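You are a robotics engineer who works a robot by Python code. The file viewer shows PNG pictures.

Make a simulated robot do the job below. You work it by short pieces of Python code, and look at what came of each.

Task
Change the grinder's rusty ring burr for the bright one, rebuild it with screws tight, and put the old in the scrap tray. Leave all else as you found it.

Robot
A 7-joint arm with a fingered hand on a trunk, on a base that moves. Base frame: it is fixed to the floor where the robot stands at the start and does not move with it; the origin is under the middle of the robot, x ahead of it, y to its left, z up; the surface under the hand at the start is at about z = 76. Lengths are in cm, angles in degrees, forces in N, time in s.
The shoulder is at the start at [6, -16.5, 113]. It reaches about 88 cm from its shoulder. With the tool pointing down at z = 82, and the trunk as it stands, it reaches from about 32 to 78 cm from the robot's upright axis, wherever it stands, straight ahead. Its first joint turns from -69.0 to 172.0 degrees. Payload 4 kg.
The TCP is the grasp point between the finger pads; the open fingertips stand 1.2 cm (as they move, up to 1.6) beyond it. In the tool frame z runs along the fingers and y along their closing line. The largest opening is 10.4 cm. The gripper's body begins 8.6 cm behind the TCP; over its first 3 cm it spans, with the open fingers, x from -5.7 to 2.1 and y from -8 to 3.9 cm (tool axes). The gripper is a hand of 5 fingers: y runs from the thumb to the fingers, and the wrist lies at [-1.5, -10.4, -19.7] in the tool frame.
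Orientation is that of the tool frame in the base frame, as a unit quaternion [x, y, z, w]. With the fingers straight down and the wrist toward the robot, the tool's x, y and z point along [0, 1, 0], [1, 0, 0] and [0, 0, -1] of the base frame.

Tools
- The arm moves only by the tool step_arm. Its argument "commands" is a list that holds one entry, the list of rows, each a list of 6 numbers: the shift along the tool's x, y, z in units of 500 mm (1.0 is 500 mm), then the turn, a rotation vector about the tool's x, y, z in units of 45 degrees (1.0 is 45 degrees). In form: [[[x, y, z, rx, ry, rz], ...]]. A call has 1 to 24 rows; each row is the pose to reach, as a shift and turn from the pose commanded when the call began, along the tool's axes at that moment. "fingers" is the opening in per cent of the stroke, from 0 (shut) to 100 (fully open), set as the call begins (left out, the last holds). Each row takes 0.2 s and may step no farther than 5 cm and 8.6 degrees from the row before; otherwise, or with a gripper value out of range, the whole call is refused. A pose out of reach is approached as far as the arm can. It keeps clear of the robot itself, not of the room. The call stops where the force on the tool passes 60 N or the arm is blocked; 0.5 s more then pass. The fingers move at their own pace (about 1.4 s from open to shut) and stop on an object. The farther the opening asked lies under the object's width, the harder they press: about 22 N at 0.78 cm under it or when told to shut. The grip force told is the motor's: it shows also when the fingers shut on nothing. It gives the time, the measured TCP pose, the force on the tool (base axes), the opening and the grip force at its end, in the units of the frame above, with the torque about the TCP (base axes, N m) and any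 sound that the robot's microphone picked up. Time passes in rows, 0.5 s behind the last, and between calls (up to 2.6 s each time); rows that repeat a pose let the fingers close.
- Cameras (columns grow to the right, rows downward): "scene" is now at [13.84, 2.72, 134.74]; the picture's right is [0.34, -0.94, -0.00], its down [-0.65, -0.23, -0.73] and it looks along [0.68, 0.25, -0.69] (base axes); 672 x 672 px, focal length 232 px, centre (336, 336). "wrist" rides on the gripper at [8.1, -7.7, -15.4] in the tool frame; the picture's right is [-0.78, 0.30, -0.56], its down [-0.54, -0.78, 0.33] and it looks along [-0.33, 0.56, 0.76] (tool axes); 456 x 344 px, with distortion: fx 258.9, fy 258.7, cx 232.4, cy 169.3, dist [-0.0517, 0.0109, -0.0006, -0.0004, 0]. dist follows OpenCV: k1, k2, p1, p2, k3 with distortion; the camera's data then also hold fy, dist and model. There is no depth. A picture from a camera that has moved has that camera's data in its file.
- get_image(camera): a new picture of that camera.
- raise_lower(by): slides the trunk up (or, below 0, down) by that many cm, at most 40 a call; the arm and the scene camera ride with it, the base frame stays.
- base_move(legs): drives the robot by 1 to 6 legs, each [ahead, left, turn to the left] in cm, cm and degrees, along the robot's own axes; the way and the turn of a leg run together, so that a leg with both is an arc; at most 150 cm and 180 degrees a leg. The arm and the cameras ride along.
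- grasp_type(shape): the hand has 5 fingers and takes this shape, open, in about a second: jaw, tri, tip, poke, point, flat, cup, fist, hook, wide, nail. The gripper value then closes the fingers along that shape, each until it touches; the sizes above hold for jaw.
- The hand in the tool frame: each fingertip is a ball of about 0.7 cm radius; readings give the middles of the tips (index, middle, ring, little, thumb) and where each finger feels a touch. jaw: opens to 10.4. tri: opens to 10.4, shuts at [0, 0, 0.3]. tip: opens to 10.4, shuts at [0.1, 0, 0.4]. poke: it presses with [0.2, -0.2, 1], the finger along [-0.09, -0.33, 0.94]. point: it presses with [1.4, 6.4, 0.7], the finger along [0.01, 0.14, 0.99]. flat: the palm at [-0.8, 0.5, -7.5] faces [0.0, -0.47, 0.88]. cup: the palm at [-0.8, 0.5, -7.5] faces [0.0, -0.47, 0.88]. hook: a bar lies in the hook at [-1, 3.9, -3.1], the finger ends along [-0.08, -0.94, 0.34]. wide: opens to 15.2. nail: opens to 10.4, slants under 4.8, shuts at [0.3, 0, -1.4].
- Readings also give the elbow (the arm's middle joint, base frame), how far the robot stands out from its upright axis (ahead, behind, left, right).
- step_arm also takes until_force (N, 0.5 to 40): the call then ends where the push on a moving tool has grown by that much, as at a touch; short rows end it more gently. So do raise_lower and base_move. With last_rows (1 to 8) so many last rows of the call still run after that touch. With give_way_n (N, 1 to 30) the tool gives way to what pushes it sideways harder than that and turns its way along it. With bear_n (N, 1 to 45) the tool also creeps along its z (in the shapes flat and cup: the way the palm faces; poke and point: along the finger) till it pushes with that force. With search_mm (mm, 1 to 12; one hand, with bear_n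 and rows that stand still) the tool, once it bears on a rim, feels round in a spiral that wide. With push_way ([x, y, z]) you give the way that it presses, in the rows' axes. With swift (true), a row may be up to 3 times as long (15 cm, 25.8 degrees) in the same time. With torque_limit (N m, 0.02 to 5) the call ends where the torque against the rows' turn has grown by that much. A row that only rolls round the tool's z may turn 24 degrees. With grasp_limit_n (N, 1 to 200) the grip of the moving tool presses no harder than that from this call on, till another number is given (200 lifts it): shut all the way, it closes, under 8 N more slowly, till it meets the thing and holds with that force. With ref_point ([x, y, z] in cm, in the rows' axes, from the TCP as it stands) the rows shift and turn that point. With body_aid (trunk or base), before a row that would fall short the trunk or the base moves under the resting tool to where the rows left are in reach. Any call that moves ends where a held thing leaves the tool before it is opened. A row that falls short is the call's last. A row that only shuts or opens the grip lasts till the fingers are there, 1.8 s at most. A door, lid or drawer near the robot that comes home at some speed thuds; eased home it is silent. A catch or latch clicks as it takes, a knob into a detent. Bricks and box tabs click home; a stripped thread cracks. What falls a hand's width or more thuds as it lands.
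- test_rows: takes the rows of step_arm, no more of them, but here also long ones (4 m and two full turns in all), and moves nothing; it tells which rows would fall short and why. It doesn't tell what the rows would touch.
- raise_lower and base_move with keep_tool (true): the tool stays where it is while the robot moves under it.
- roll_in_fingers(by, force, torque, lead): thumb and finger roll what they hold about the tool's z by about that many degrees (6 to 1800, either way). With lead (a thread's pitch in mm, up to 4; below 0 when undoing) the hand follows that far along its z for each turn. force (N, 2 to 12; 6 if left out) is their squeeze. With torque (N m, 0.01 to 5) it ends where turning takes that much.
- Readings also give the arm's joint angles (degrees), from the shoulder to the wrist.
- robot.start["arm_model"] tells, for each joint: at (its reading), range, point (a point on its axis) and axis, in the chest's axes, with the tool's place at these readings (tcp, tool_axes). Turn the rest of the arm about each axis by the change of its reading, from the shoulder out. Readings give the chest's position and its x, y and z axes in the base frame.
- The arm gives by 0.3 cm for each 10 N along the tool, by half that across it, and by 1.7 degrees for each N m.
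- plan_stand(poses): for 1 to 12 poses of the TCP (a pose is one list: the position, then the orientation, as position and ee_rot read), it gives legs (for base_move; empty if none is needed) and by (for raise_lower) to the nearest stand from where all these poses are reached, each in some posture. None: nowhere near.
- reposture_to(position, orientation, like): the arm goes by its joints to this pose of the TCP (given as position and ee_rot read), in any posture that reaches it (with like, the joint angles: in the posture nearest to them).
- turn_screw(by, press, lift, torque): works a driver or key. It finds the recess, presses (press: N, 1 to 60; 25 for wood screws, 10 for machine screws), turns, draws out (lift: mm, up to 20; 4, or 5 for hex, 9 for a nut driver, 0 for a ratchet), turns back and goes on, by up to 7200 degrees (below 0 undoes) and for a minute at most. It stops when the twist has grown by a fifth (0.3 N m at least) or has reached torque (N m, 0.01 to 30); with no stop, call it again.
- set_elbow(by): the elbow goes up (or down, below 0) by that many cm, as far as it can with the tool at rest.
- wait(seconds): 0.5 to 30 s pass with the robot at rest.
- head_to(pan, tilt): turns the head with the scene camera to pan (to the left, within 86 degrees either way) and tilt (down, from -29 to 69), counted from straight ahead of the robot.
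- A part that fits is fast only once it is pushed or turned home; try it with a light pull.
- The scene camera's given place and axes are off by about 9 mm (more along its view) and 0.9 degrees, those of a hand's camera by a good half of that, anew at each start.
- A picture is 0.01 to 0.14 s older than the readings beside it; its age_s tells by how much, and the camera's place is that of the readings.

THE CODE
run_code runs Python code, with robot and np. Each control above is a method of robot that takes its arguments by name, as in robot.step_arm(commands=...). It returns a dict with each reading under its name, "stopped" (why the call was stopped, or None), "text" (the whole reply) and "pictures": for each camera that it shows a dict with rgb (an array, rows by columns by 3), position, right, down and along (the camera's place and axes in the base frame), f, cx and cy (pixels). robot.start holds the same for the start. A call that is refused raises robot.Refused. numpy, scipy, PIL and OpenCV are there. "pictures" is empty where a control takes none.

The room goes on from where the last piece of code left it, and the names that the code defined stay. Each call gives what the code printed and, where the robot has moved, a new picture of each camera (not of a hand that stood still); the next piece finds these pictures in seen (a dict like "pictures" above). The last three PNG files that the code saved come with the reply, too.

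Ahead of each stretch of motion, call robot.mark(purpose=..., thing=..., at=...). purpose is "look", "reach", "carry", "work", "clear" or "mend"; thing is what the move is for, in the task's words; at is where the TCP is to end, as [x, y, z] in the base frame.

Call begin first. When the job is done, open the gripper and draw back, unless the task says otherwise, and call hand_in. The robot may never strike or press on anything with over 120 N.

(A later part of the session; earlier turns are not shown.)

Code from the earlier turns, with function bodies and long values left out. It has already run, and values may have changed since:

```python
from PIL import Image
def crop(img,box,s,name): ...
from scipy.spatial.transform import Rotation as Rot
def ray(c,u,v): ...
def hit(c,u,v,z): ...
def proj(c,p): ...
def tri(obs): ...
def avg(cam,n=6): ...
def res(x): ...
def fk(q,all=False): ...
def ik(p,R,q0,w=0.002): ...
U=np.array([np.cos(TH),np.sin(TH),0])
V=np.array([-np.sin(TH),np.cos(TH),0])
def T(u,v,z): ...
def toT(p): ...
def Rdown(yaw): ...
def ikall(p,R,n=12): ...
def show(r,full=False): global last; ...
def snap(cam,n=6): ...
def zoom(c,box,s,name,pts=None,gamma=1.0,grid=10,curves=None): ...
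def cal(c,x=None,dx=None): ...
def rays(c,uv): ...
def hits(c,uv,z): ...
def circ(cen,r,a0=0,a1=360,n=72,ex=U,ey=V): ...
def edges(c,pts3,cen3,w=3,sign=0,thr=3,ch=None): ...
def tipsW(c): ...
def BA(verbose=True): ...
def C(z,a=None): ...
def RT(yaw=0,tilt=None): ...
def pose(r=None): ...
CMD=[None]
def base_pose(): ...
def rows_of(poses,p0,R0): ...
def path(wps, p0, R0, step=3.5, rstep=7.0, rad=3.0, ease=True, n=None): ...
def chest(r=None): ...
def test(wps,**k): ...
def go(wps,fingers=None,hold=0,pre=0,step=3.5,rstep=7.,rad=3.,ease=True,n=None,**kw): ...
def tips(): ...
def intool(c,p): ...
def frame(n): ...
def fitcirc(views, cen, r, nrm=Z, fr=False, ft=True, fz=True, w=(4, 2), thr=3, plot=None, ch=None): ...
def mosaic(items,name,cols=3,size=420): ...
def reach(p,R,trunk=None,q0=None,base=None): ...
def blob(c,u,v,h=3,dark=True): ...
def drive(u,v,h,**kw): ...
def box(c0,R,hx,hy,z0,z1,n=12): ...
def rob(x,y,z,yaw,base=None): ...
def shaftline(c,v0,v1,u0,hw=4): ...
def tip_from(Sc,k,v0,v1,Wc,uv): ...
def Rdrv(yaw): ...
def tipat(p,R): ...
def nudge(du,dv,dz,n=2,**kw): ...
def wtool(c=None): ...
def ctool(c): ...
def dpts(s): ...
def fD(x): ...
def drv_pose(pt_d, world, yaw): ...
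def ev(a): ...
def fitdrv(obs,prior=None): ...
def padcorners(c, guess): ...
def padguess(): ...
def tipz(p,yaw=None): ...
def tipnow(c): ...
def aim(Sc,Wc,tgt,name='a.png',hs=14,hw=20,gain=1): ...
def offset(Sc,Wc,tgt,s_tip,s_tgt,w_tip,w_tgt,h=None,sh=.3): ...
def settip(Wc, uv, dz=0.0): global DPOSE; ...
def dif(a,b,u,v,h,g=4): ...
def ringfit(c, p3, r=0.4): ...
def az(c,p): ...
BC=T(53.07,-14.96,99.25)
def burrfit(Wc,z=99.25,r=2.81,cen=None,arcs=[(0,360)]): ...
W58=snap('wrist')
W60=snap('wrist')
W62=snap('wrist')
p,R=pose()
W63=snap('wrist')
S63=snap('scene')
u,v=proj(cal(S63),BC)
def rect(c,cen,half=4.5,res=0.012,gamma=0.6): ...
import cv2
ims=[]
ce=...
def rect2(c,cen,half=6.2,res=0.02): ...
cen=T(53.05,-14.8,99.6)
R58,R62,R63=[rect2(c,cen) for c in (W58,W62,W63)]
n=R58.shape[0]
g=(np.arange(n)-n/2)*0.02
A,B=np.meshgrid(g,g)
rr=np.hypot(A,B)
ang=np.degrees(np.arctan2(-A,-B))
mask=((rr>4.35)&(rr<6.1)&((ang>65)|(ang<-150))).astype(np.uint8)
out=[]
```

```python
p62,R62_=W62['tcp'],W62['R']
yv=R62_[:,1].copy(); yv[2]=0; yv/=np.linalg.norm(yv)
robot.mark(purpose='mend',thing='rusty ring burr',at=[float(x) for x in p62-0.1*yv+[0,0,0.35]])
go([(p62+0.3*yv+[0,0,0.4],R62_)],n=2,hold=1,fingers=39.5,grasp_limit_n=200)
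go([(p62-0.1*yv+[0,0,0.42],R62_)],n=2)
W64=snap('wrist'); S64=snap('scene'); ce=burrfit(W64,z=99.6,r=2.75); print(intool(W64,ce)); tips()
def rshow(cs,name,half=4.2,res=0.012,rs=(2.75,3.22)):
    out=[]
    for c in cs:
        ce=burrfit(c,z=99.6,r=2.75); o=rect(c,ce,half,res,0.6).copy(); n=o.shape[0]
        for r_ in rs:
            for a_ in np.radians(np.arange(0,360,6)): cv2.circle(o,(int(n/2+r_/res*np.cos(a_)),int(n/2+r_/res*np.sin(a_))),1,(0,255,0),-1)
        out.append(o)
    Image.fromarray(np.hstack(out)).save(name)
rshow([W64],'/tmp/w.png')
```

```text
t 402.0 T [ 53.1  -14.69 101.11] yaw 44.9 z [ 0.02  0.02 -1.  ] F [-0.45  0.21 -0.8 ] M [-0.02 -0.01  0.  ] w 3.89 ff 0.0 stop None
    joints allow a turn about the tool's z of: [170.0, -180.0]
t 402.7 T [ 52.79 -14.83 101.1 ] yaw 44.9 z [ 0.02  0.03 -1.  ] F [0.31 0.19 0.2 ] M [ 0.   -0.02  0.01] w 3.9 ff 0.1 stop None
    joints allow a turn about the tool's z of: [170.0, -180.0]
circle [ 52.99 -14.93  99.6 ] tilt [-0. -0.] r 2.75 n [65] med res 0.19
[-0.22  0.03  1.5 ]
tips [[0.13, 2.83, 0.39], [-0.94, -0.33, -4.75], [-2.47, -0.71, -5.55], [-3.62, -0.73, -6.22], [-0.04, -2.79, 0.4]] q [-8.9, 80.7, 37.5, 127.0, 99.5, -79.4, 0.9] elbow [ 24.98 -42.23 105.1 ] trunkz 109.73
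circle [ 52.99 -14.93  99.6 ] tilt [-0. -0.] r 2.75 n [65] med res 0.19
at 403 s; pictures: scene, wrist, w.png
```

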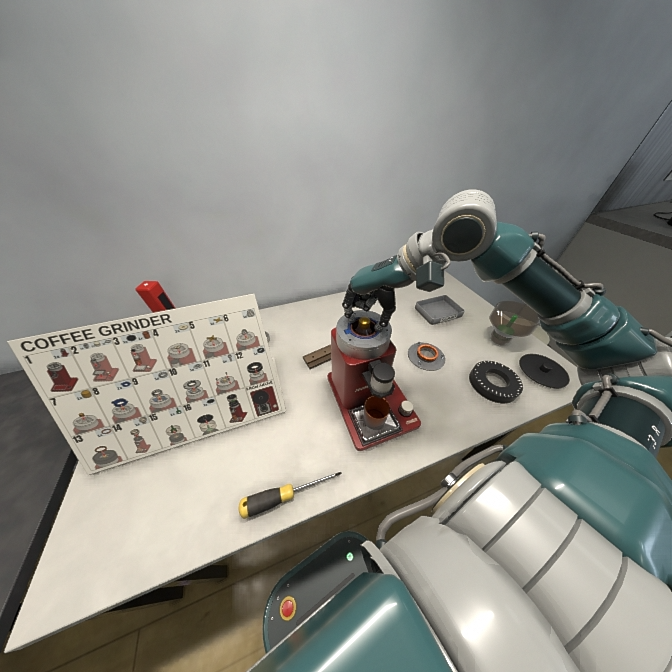

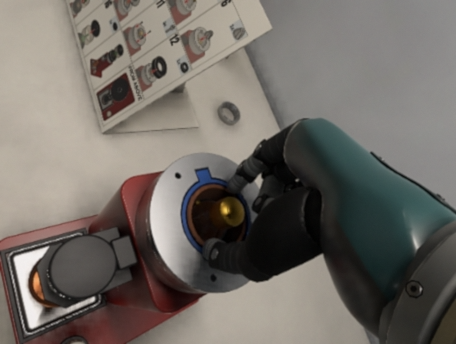

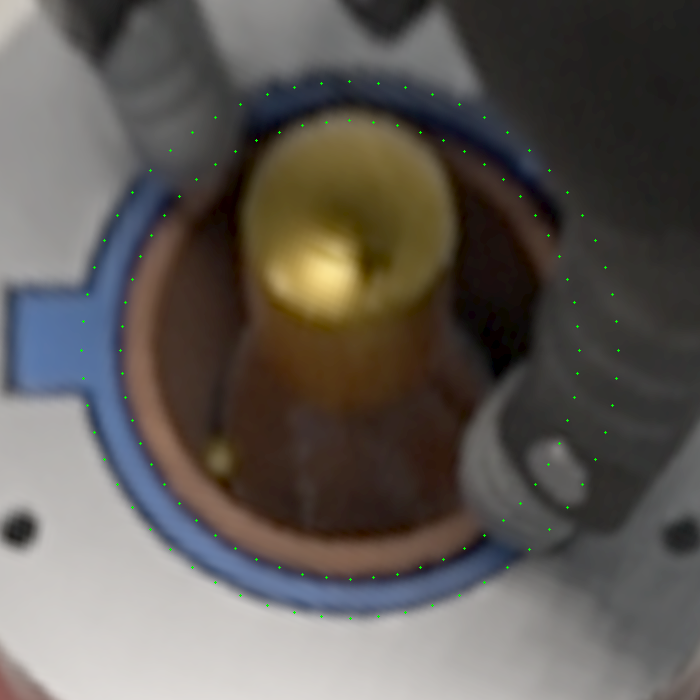

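```python
p,R=base_pose()
xv=R[:,0].copy(); xv[2]=0
tg=p-0.2*xv-0.08*yv
robot.mark(purpose='reach',thing='rusty ring burr',at=[float(x) for x in tg+[0,0,-0.35]])
go([(tg+[0,0,-0.08],R)],n=2)
go([],hold=6,bear_n=5)
W65=snap('wrist'); ce=burrfit(W65,z=99.6,r=2.75); print(intool(W65,ce)); tips()
rshow([W62,W65],'/tmp/w.png')
```

```text
t 403.3 T [ 52.92 -15.05 100.92] yaw 44.8 z [ 0.02  0.03 -1.  ] F [ 0.94 -0.11 -0.2 ] M [ 0.03 -0.01 -0.04] w 3.9 ff 0.1 stop None
    joints allow a turn about the tool's z of: [170.0, -180.0]
t 405.0 T [ 52.86 -15.11 100.87] yaw 44.8 z [ 0.02  0.02 -1.  ] F [-1.62  0.32  5.2 ] M [-0.11  0.1   0.  ] w 4.12 ff 0.0 stop None
    mean force: [-0.16, 0.24, 4.1]
    touch: [-, -, -, -, [0.38, -3.2, 1.23]]
    joints allow a turn about the tool's z of: [170.0, -180.0]
circle [ 53.   -14.74  99.6 ] tilt [-0. -0.] r 2.75 n [62] med res 0.18
[0.16 0.33 1.28]
tips [[0.13, 2.83, 0.39], [-0.94, -0.33, -4.75], [-2.47, -0.71, -5.55], [-3.62, -0.73, -6.22], [-0.03, -2.74, 0.26]] q [-9.0, 80.3, 37.4, 126.7, 99.2, -79.6, 0.5] elbow [ 24.86 -42.13 105.1 ] trunkz 109.73
circle [ 52.92 -14.77  99.6 ] tilt [-0. -0.] r 2.75 n [48] med res 0.22
circle [ 53.   -14.74  99.6 ] tilt [-0. -0.] r 2.75 n [62] med res 0.18
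at 405 s; pictures: scene, wrist, w.png
```

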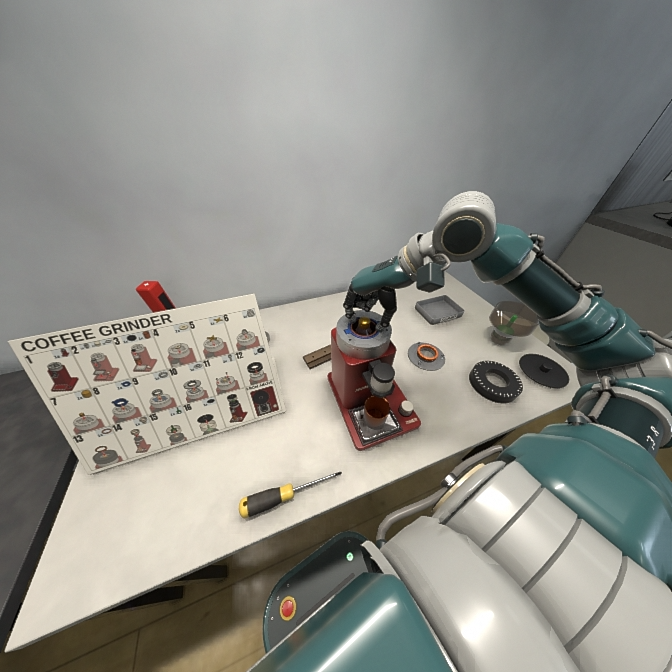

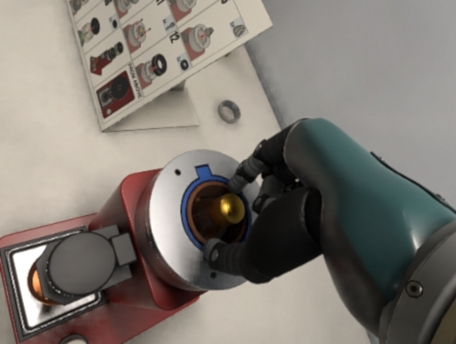

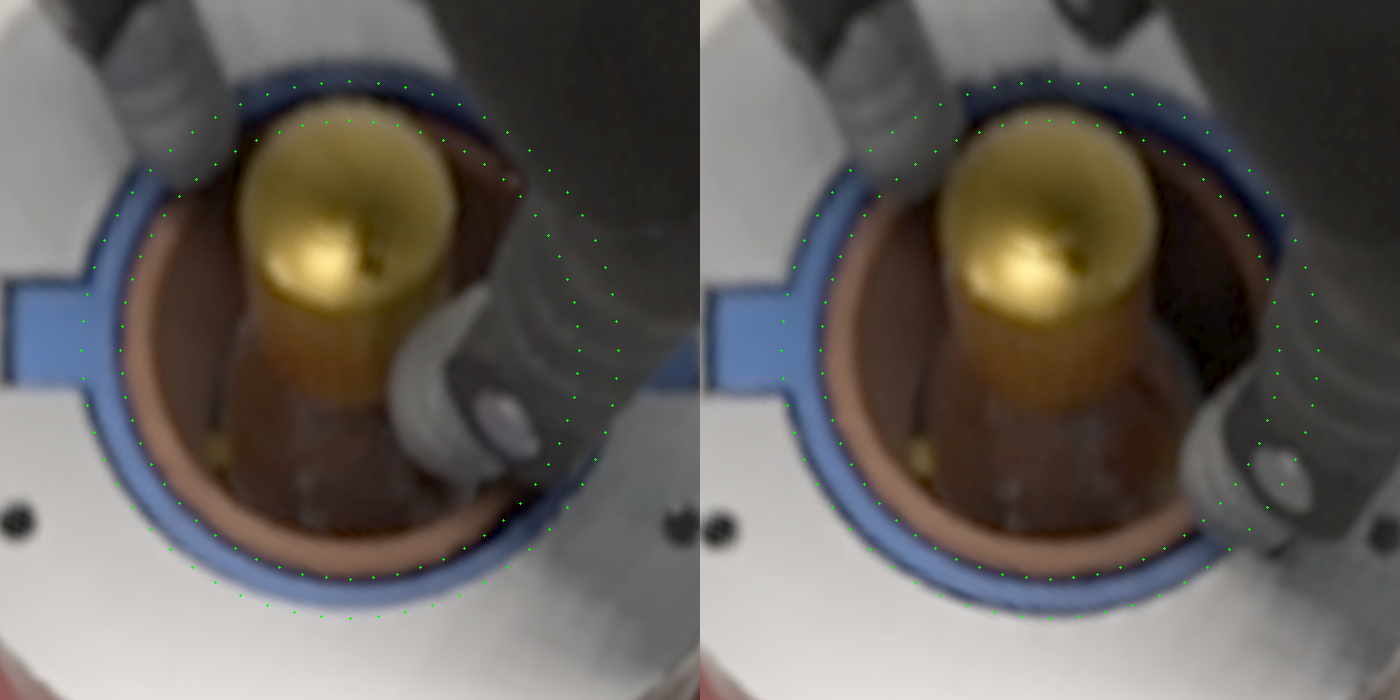

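```python
def tp(c,pts): return proj(cal(c),c['tcp']+np.array(pts)@c['R'].T)
items=[]
for c,tch in ((W60,[[0.44,3.22,1.16],[-0.25,-3.34,1.1]]),(W62,[[0.0,2.95,1.17],[0,-1.1,0.15]]),(W65,[[0.1,2.95,1.17],[0.38,-3.2,1.23]])):
    for k,i in ((0,0),(1,4)):
        b=np.array(c['tips'][i]); uv=tp(c,[b]); t=tp(c,[tch[k]])
        cc=cal(c); bw=c['tcp']+c['R']@b; d=bw-cc['position']; d/=np.linalg.norm(d); e1,e2=frame(d)
        items.append((c,uv[0],uv[1],22,[uv,t],[proj(cc,circ(bw,0.72,0,360,40,e1,e2))]))
mosaic([items[i] for i in (0,2,4,1,3,5)],'/tmp/w.png',cols=3,size=560)
```

```text
at 405 s; pictures: w.png
```

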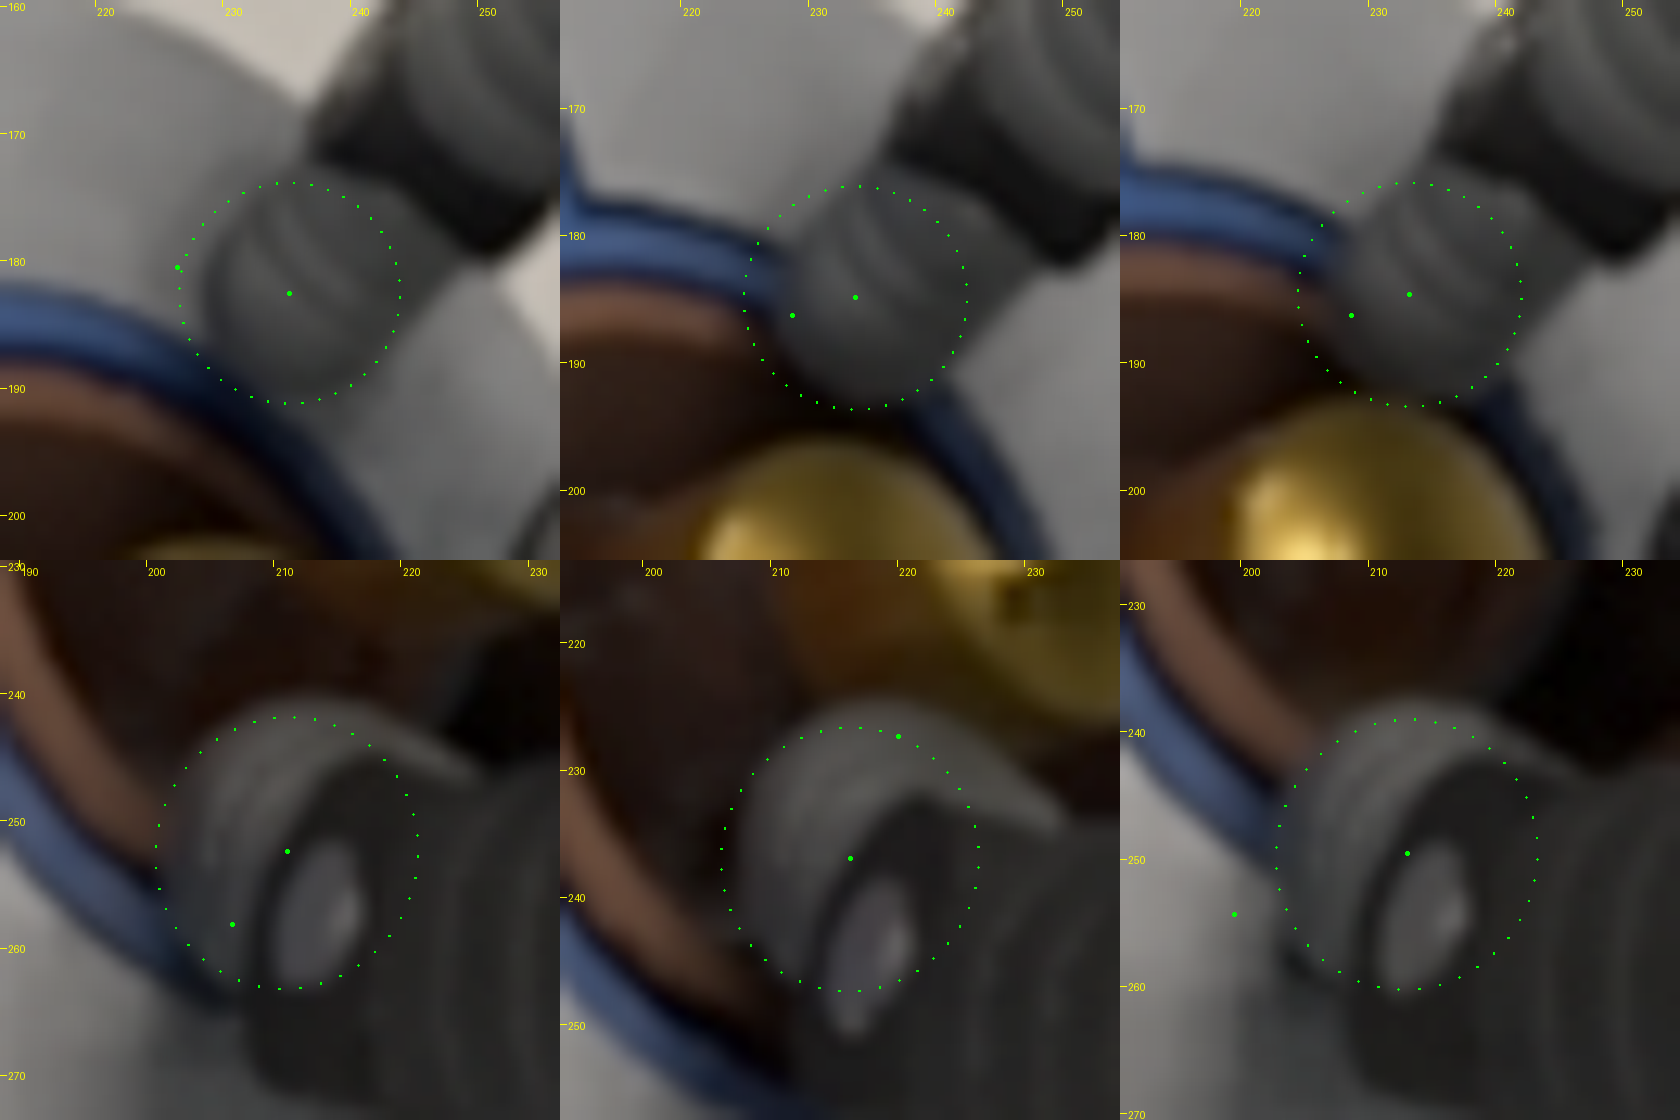

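```python
p,R=pose(); CMD[0]=None
Rn=RT(45)@Rot.from_euler('x',-0.6,degrees=True).as_matrix()
print(toT(Rn[:,2]))
cp=p+R@np.array([0,0,1.2])      # mid point of the nails now
tg=cp+0.2*xv+0.24*yv-Rn@np.array([0,0,1.2])
robot.mark(purpose='reach',thing='rusty ring burr',at=[float(x) for x in tg])
go([(p+(tg-p)*0.3+[0,0,0.25],Rn),(tg+[0,0,0.15],Rn)],n=3,rad=0.1,ease=False,hold=1)
W66=snap('wrist'); ce=burrfit(W66,z=99.6,r=2.75); print(intool(W66,ce)); tips()
```

```text
[ 0.01  0.01 -1.  ]
t 406.2 T [ 52.89 -14.8  100.9 ] yaw 44.8 z [ 0.01  0.01 -1.  ] F [ 0.06 -0.58  1.6 ] M [-0.09  0.04  0.06] w 4.16 ff 0.0 stop None
    touch: [-, -, -, -, [0.24, -3.29, 1.12]]
    joints allow a turn about the tool's z of: [170.0, -180.0]
circle [ 52.88 -14.74  99.6 ] tilt [-0. -0.] r 2.75 n [62] med res 0.18
[0.05 0.02 1.3 ]
tips [[0.13, 2.83, 0.39], [-0.94, -0.33, -4.75], [-2.47, -0.71, -5.55], [-3.62, -0.73, -6.22], [-0.1, -3.01, 0.26]] q [-9.0, 82.1, 36.5, 126.9, 99.4, -78.9, 1.3] elbow [ 25.23 -42.14 105.92] trunkz 109.62
at 406 s; pictures: scene, wrist
```

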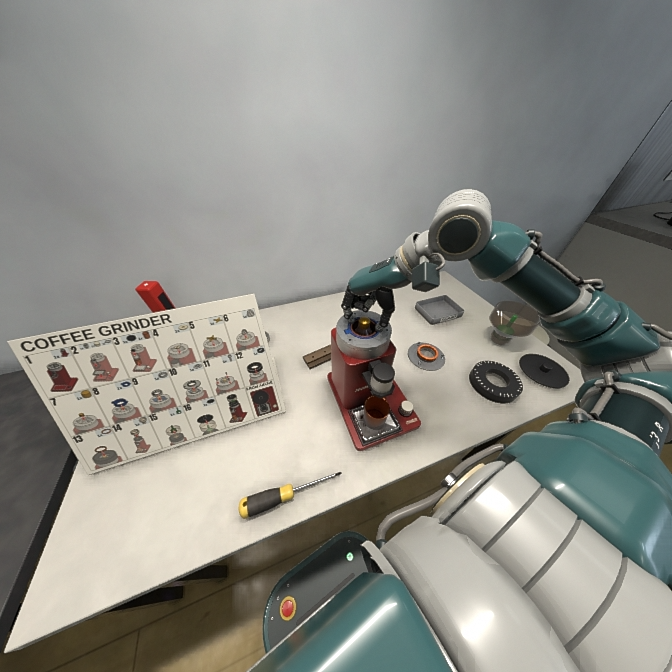

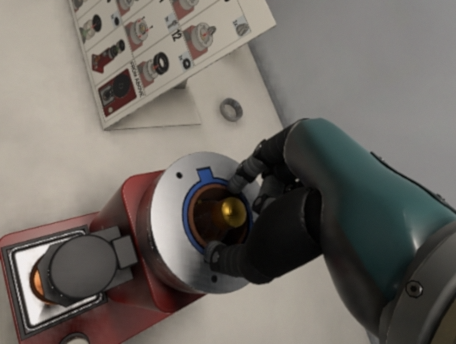

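```python
rshow([W65,W66],'/tmp/w.png')
print(robot.get_image(camera='wrist')['text'])
```

```text
circle [ 53.   -14.74  99.6 ] tilt [-0. -0.] r 2.75 n [62] med res 0.18
circle [ 52.88 -14.74  99.6 ] tilt [-0. -0.] r 2.75 n [62] med res 0.18
taken
at 406 s; pictures: w.png
```

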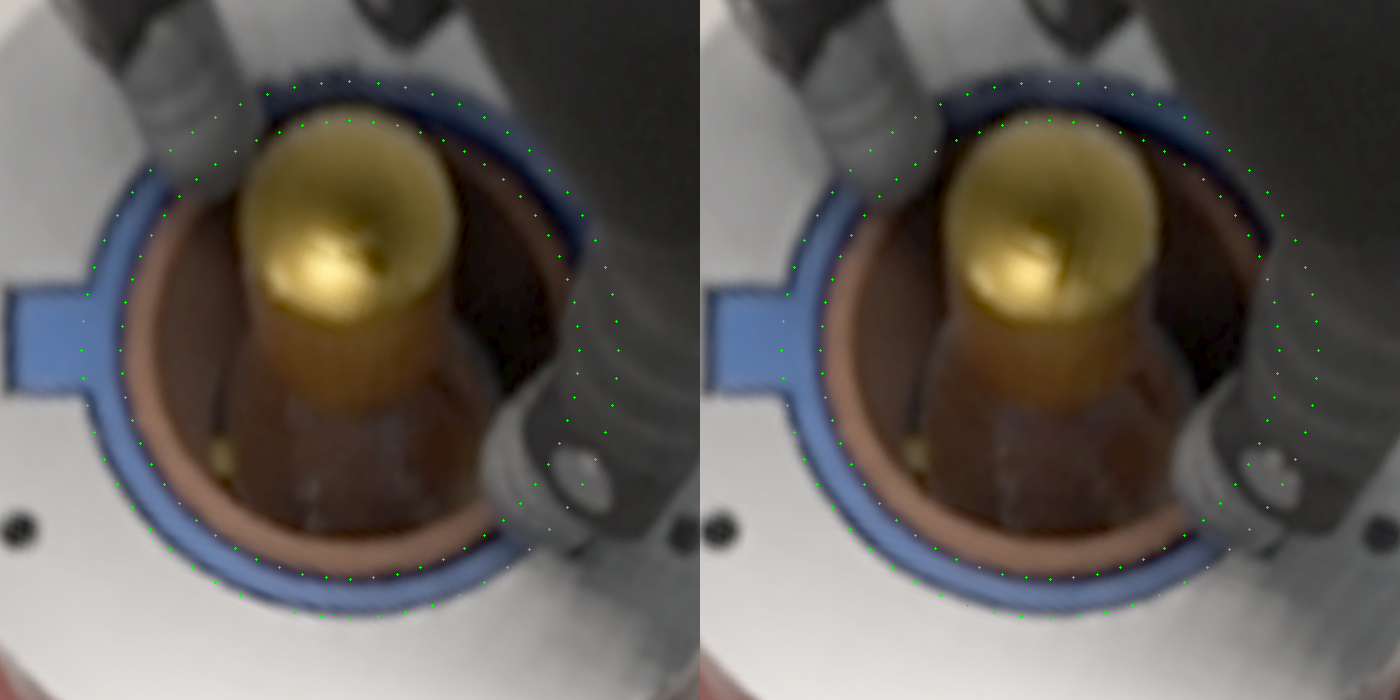

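```python
p,R=base_pose()
robot.mark(purpose='reach',thing='rusty ring burr',at=[float(x) for x in p+[0,0,-0.25]])
go([(p+[0,0,0.15],R)],n=1,hold=1,fingers=36.4)
tips()
W67=snap('wrist'); ce=burrfit(W67,z=99.6,r=2.75); print(intool(W67,ce))
go([],hold=6,bear_n=6)
W68=snap('wrist'); ce=burrfit(W68,z=99.6,r=2.75); print(intool(W68,ce)); tips()
rshow([W66,W68],'/tmp/w.png')
```

```text
t 407.5 T [ 53.05 -14.74 100.94] yaw 45.1 z [ 0.01  0.01 -1.  ] F [-0.23  0.22  0.4 ] M [ 0.   -0.01 -0.04] w 3.76 ff 0.0 stop None
    joints allow a turn about the tool's z of: [170.0, -180.0]
tips [[0.02, 2.56, 0.34], [-0.94, -0.33, -4.75], [-2.45, -0.73, -5.53], [-3.75, -0.81, -6.13], [0.0, -2.64, 0.31]] q [-8.9, 82.6, 36.3, 126.5, 99.9, -78.7, 0.9] elbow [ 25.5  -41.84 106.33] trunkz 109.62
circle [ 52.93 -14.76  99.6 ] tilt [-0. -0.] r 2.75 n [61] med res 0.18
[ 0.07 -0.1   1.34]
t 409.2 T [ 52.9  -14.79 100.73] yaw 45.0 z [ 0.01  0.01 -1.  ] F [-1.22 -1.64  5.7 ] M [-0.03  0.09 -0.03] w 3.64 ff 0.1 stop None
    mean force: [-0.33, -1.01, 4.66]
    touch: [[0.22, 2.82, 1.05], -, -, -, [0.38, -3.15, 1.22]]
    joints allow a turn about the tool's z of: [170.0, -180.0]
circle [ 52.96 -14.81  99.6 ] tilt [-0. -0.] r 2.75 n [55] med res 0.21
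[-0.05  0.01  1.13]
tips [[0.05, 2.55, 0.4], [-0.94, -0.33, -4.75], [-2.45, -0.73, -5.53], [-3.75, -0.81, -6.13], [0.0, -2.64, 0.31]] q [-9.0, 82.4, 36.0, 126.7, 99.4, -78.5, 1.0] elbow [ 25.5  -41.84 106.33] trunkz 109.8
circle [ 52.88 -14.74  99.6 ] tilt [-0. -0.] r 2.75 n [62] med res 0.18
circle [ 52.96 -14.81  99.6 ] tilt [-0. -0.] r 2.75 n [55] med res 0.21
at 409 s; pictures: scene, wrist, w.png
```

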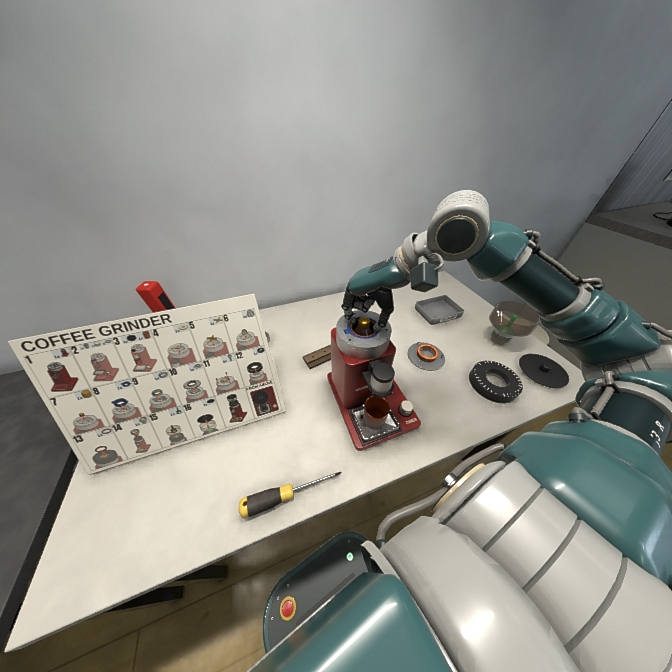

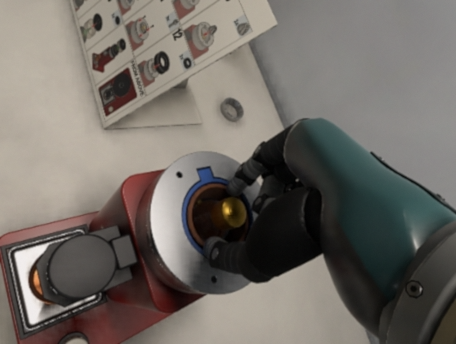

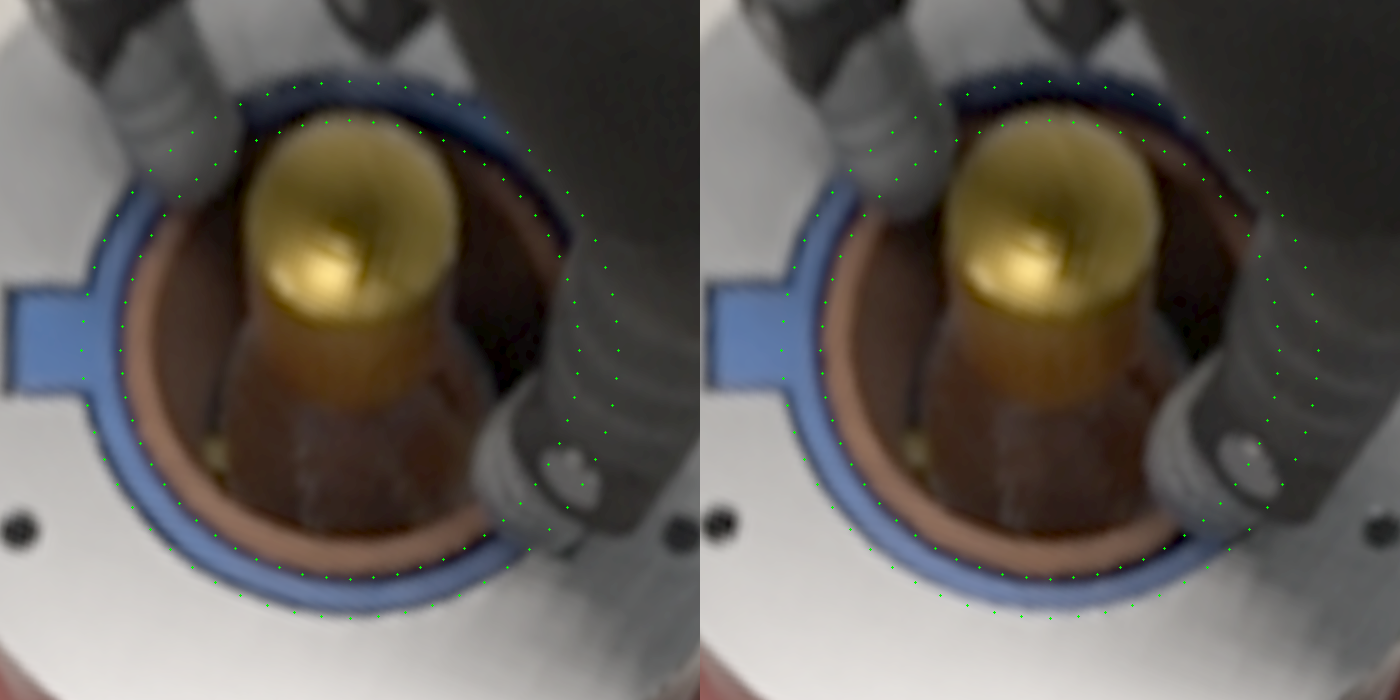

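```python
p,R=pose()
robot.mark(purpose='reach',thing='rusty ring burr',at=[float(x) for x in p])
go([],hold=6,fingers=26,bear_n=6,grasp_limit_n=4)
W69=snap('wrist'); ce=burrfit(W69,z=99.6,r=2.75); print(intool(W69,ce)); tips()
rshow([W68,W69],'/tmp/w.png')
```

```text
t 410.5 T [ 52.93 -14.7  100.57] yaw 45.1 z [ 0.01  0.01 -1.  ] F [0.23 1.88 5.1 ] M [-0.06 -0.01  0.  ] w 3.21 ff 4.2 stop None
    mean force: [-0.36, -0.3, 5.42]
    touch: [[0.09, 2.6, 1.18], -, -, -, [-0.54, -2.68, 1.1]]
    joints allow a turn about the tool's z of: [170.0, -180.0]
circle [ 52.97 -14.89  99.6 ] tilt [-0. -0.] r 2.75 n [60] med res 0.11
[-0.15 -0.12  0.97]
tips [[0.01, 2.41, 0.45], [-0.85, -0.34, -5.47], [-2.49, -0.61, -6.19], [-3.56, -0.66, -6.67], [0.09, -2.5, 0.34]] q [-9.1, 82.0, 36.1, 126.8, 99.2, -78.6, 0.8] elbow [ 25.32 -42.12 106.06] trunkz 109.74
circle [ 52.96 -14.81  99.6 ] tilt [-0. -0.] r 2.75 n [55] med res 0.21
circle [ 52.97 -14.89  99.6 ] tilt [-0. -0.] r 2.75 n [60] med res 0.11
at 411 s; pictures: scene, wrist, w.png
```

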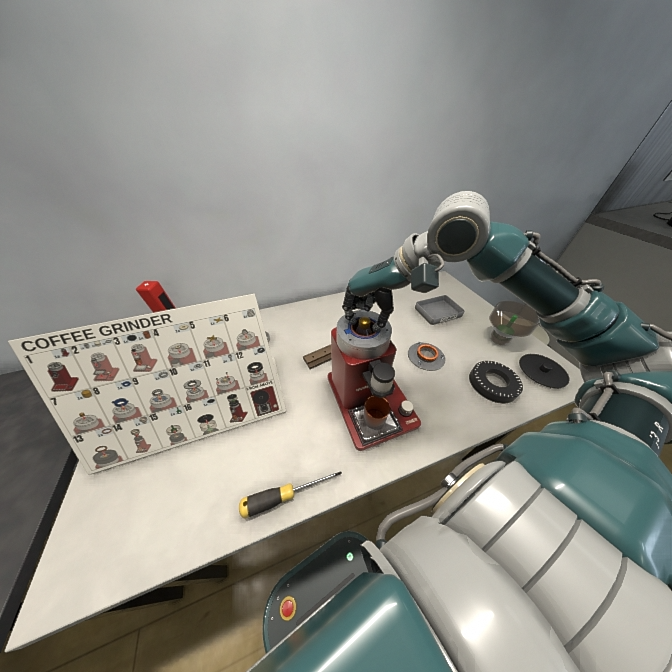

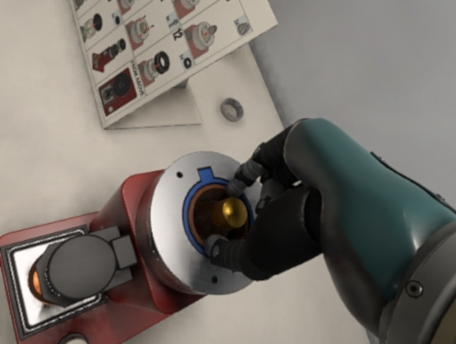

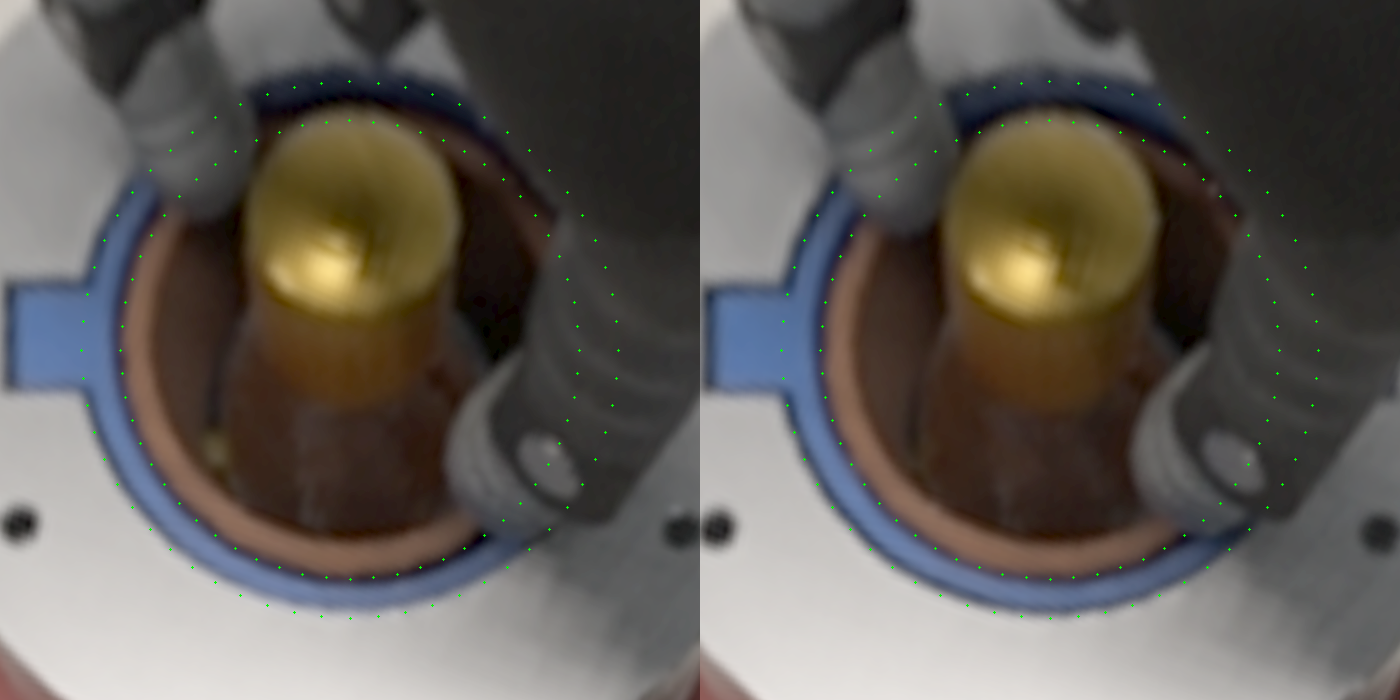

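```python
p,R=pose(); CMD[0]=None
robot.mark(purpose='carry',thing='rusty ring burr',at=[float(x) for x in p+[0,0,1.0]])
go([(p+[0,0,1.0],R)],n=5,ease=False)
W70=snap('wrist'); S70=snap('scene'); tips()
u,v=proj(cal(W70),BC)
zoom(W70,(int(u)-60,int(v)-60,int(u)+60,int(v)+60),8,'/tmp/w.png',gamma=0.7)
u,v=proj(cal(S70),BC)
zoom(S70,(int(u)-35,int(v)-35,int(u)+35,int(v)+35),12,'/tmp/s.png',gamma=0.8)
```

```text
t 411.7 T [ 53.08 -14.73 100.86] yaw 45.1 z [ 0.01  0.01 -1.  ] F [0.11 0.94 0.6 ] M [-0.   -0.01 -0.01] w 2.82 ff 4.0 stop stopped in row 4: the held thing left the tool; the commanded pose is now the measured one
    touch: [[-0.01, 1.15, 0.31], -, -, -, [0.03, -1.12, 0.16]]
    joints allow a turn about the tool's z of: [170.0, -180.0]
    stopped in row 4: the held thing left the tool; the commanded pose is now the measured one
tips [[0.11, 1.75, 0.29], [-0.83, -0.38, -5.49], [-2.49, -0.61, -6.19], [-3.51, -0.75, -6.71], [0.01, -1.78, 0.26]] q [-8.8, 82.2, 36.1, 126.7, 99.6, -78.8, 1.0] elbow [ 25.27 -42.38 106.01] trunkz 109.76
at 412 s; pictures: scene, wrist, w.png, s.png
```

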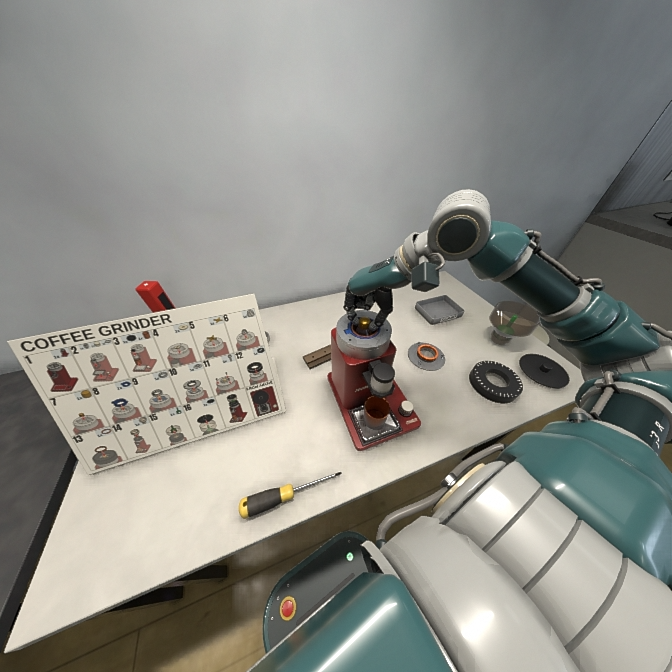

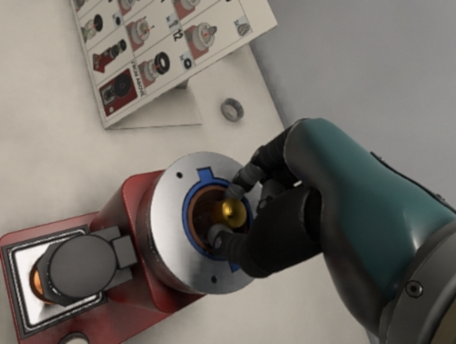

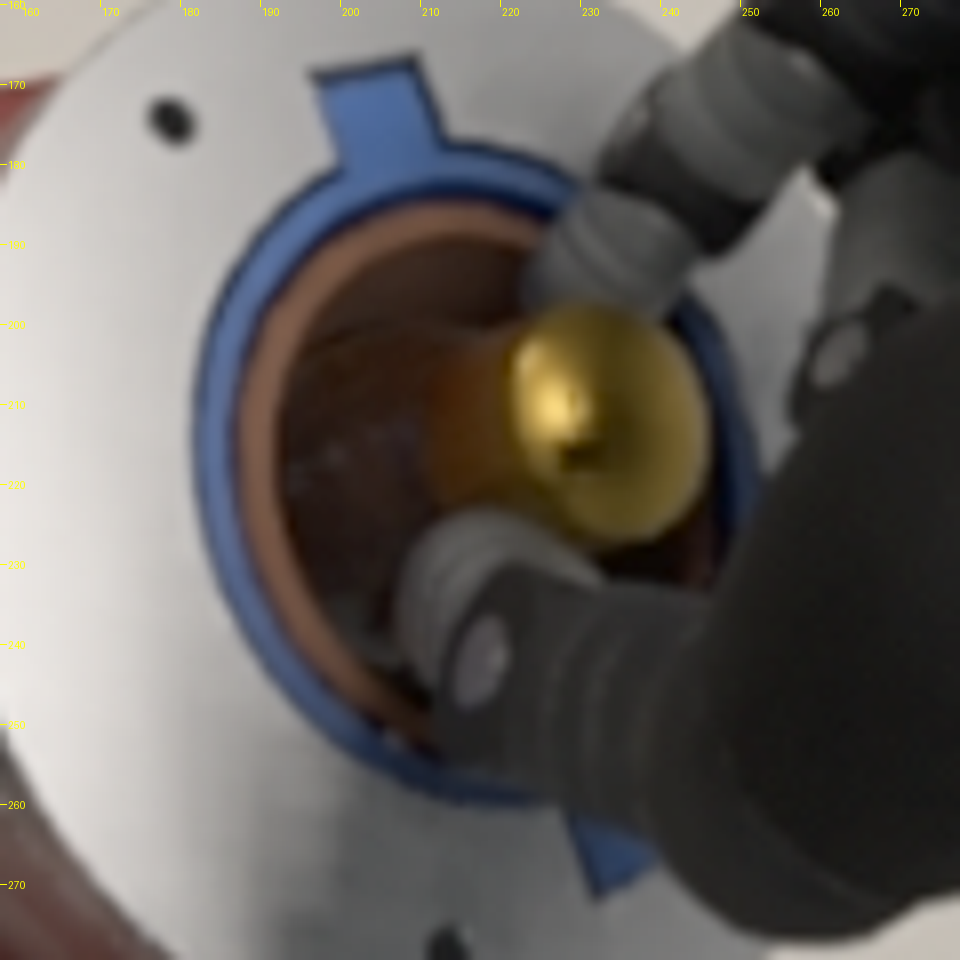

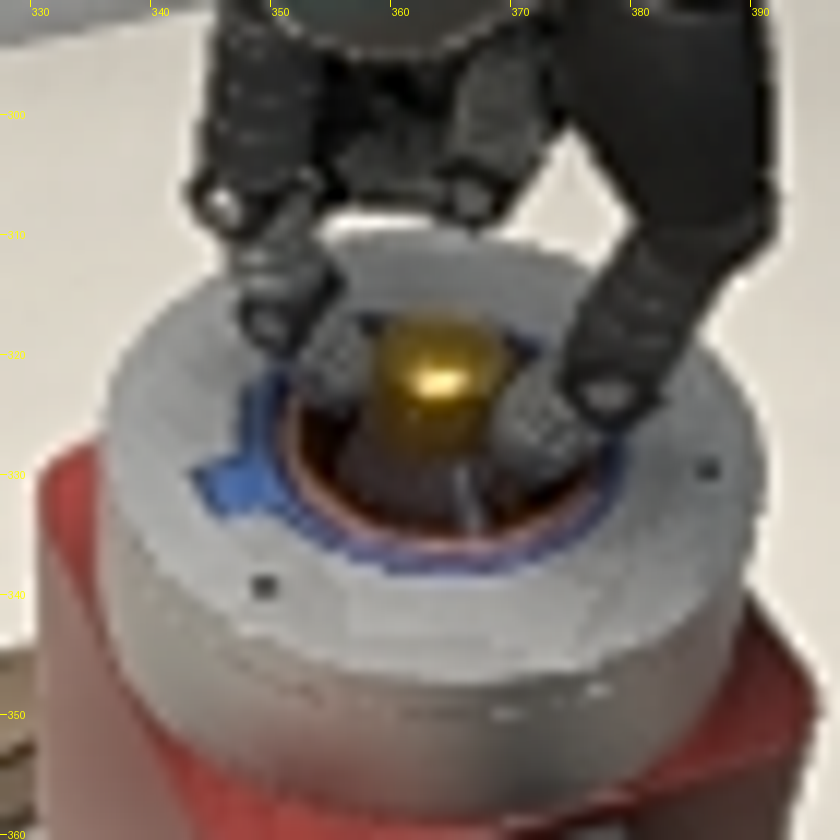

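```python
p,R=pose(); CMD[0]=None
robot.mark(purpose='mend',thing='rusty ring burr',at=[float(x) for x in p+[0,0,-0.6]])
go([],hold=2,fingers=22.5,grasp_limit_n=200)
tips()
go([],hold=8,bear_n=4)
W71=snap('wrist'); S71=snap('scene'); tips()
ce=burrfit(W71,z=99.6,r=2.75); print(intool(W71,ce))
u,v=proj(cal(W71),BC)
zoom(W71,(int(u)-60,int(v)-60,int(u)+60,int(v)+60),8,'/tmp/w.png',gamma=0.7)
u,v=proj(cal(S71),BC)
zoom(S71,(int(u)-35,int(v)-35,int(u)+35,int(v)+35),12,'/tmp/s.png',gamma=0.8)
```

```text
t 412.6 T [ 53.08 -14.7  100.9 ] yaw 45.1 z [ 0.01  0.01 -1.  ] F [0.1  1.61 0.7 ] M [ 0.   -0.01  0.01] w 2.3 ff 2.4 stop None
    mean force: [-0.75, 0.98, 1.35]
    touch: [[-0.14, 1.07, 0.27], -, -, -, [-0.12, -1.06, 0.29]]
    joints allow a turn about the tool's z of: [170.0, -180.0]
tips [[0.0, 1.62, 0.33], [-0.81, -0.25, -5.52], [-2.49, -0.61, -6.19], [-3.51, -0.75, -6.71], [0.12, -1.65, 0.16]] q [-8.8, 82.3, 36.1, 126.7, 99.6, -78.8, 0.9] elbow [ 25.27 -42.38 106.01] trunkz 109.76
t 413.9 T [ 52.91 -14.75 100.31] yaw 45.1 z [ 0.01  0.01 -1.  ] F [-1.32 -0.92  0.5 ] M [-0.03 -0.05  0.02] w 2.5 ff 0.1 stop stopped in row 4: the held thing left the tool; the commanded pose is now the measured one
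    mean force: [-0.16, 0.58, 0.69]
    touch: [[0.29, 2.36, 1.05], -, -, -, -]
    joints allow a turn about the tool's z of: [170.0, -180.0]
    stopped in row 4: the held thing left the tool; the commanded pose is now the measured one
tips [[-0.09, 1.93, 0.36], [-0.94, -0.4, -4.79], [-2.54, -0.67, -5.54], [-3.67, -0.83, -6.16], [0.04, -1.98, 0.31]] q [-9.0, 81.9, 35.9, 126.9, 99.2, -78.7, 0.9] elbow [ 25.03 -41.98 105.79] trunkz 109.76
circle [ 52.88 -14.76  99.6 ] tilt [-0. -0.] r 2.75 n [56] med res 0.16
[ 0.01 -0.04  0.71]
at 414 s; pictures: scene, wrist, w.png, s.png
```

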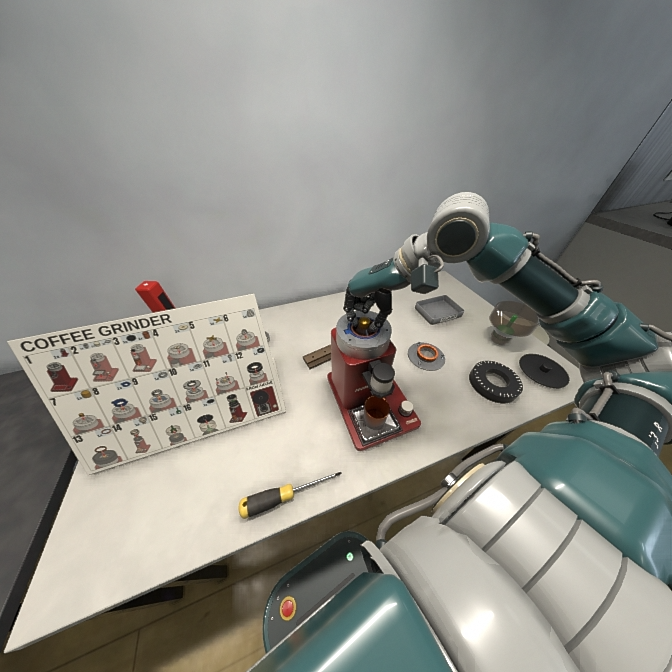

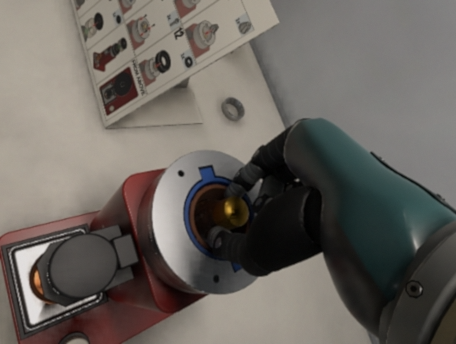

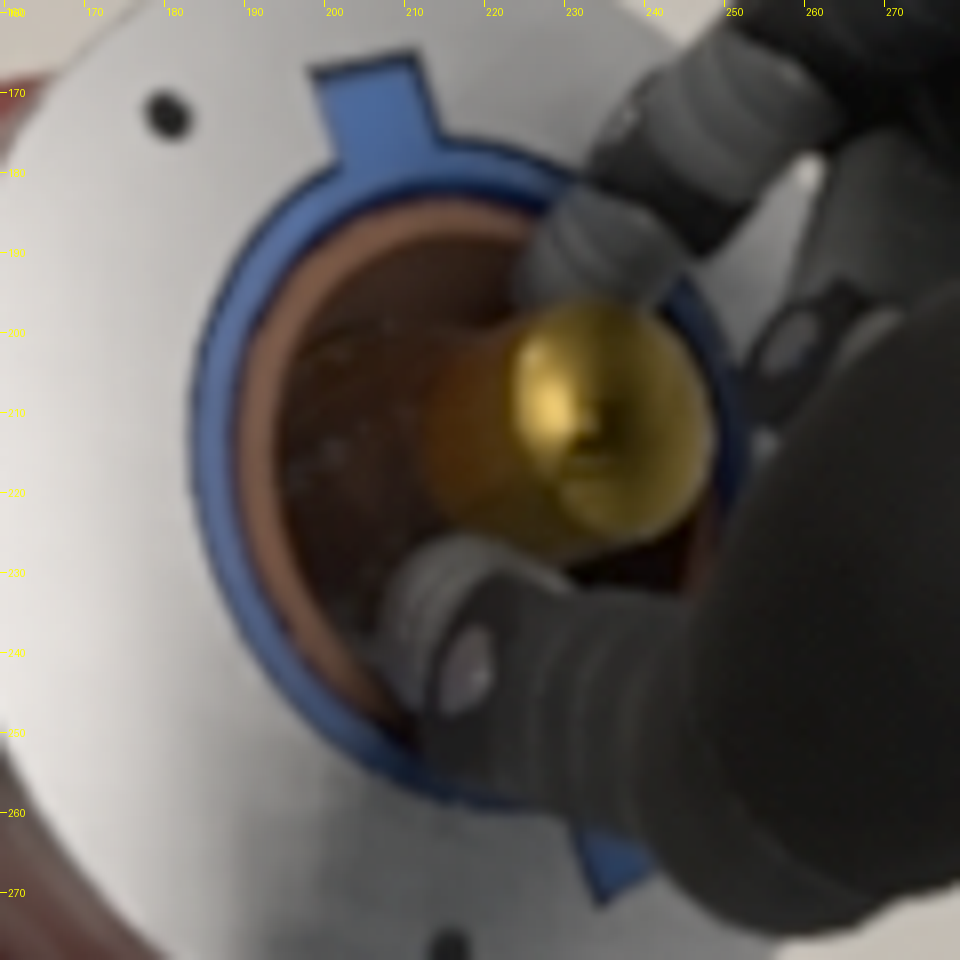

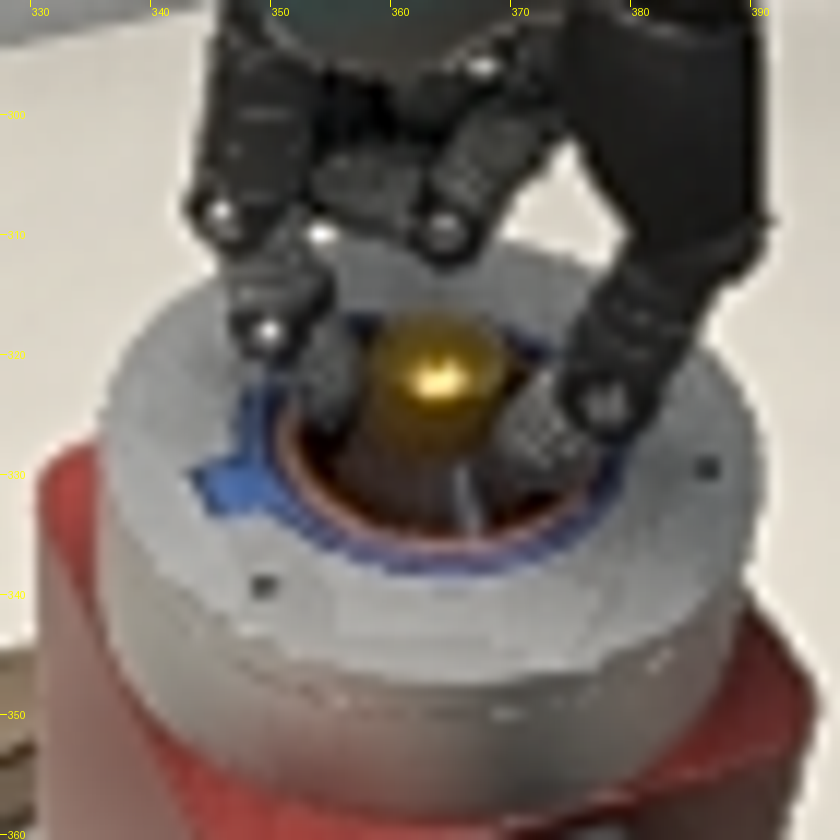

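```python
p,R=pose(); CMD[0]=None
robot.mark(purpose='reach',thing='rusty ring burr',at=[float(x) for x in p+[0,0,-0.3]])
go([],hold=7,bear_n=6); tips()
go([],hold=3,fingers=31); tips()
W72=snap('wrist'); S72=snap('scene')
ce=burrfit(W72,z=99.6,r=2.75); print(intool(W72,ce))
u,v=proj(cal(W72),BC)
zoom(W72,(int(u)-60,int(v)-60,int(u)+60,int(v)+60),8,'/tmp/w.png',gamma=0.7)
u,v=proj(cal(S72),BC)
zoom(S72,(int(u)-35,int(v)-35,int(u)+35,int(v)+35),12,'/tmp/s.png',gamma=0.8)
```

```text
t 415.8 T [ 52.85 -14.69 100.28] yaw 45.1 z [ 0.01  0.01 -1.  ] F [-1.05  0.83  4.5 ] M [ 0.09 -0.03 -0.01] w 2.29 ff 0.0 stop None
    mean force: [-0.34, 0.32, 4.29]
    touch: [[0.17, 2.21, 0.75], -, -, -, [0.35, -2.28, 0.6]]
    joints allow a turn about the tool's z of: [170.0, -180.0]
tips [[0.12, 1.65, 0.36], [-0.91, -0.34, -4.7], [-2.54, -0.67, -5.54], [-3.67, -0.83, -6.16], [-0.02, -1.8, 0.17]] q [-9.1, 81.2, 35.8, 127.1, 98.7, -78.7, 0.7] elbow [ 25.35 -42.42 105.34] trunkz 109.72
t 417.6 T [ 53.03 -14.75 100.62] yaw 45.1 z [ 0.01  0.01 -1.  ] F [ 1.26 -0.37  6.5 ] M [ 0.    0.   -0.01] w 3.62 ff 0.2 stop None
    mean force: [0.44, 0.34, 4.89]
    touch: [[0.31, 2.69, 1.11], -, -, -, [0.42, -2.67, 1.14]]
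    joints allow a turn about the tool's z of: [170.0, -180.0]
tips [[0.05, 2.51, 0.3], [-0.91, -0.34, -4.7], [-2.54, -0.67, -5.54], [-3.67, -0.83, -6.16], [-0.01, -2.22, 0.34]] q [-8.8, 81.8, 35.8, 126.8, 99.2, -78.5, 0.9] elbow [ 25.38 -42.05 105.69] trunkz 109.73
circle [ 52.89 -14.89  99.6 ] tilt [-0.  0.] r 2.75 n [59] med res 0.17
[ 0.01 -0.22  1.02]
at 418 s; pictures: scene, wrist, w.png, s.png
```

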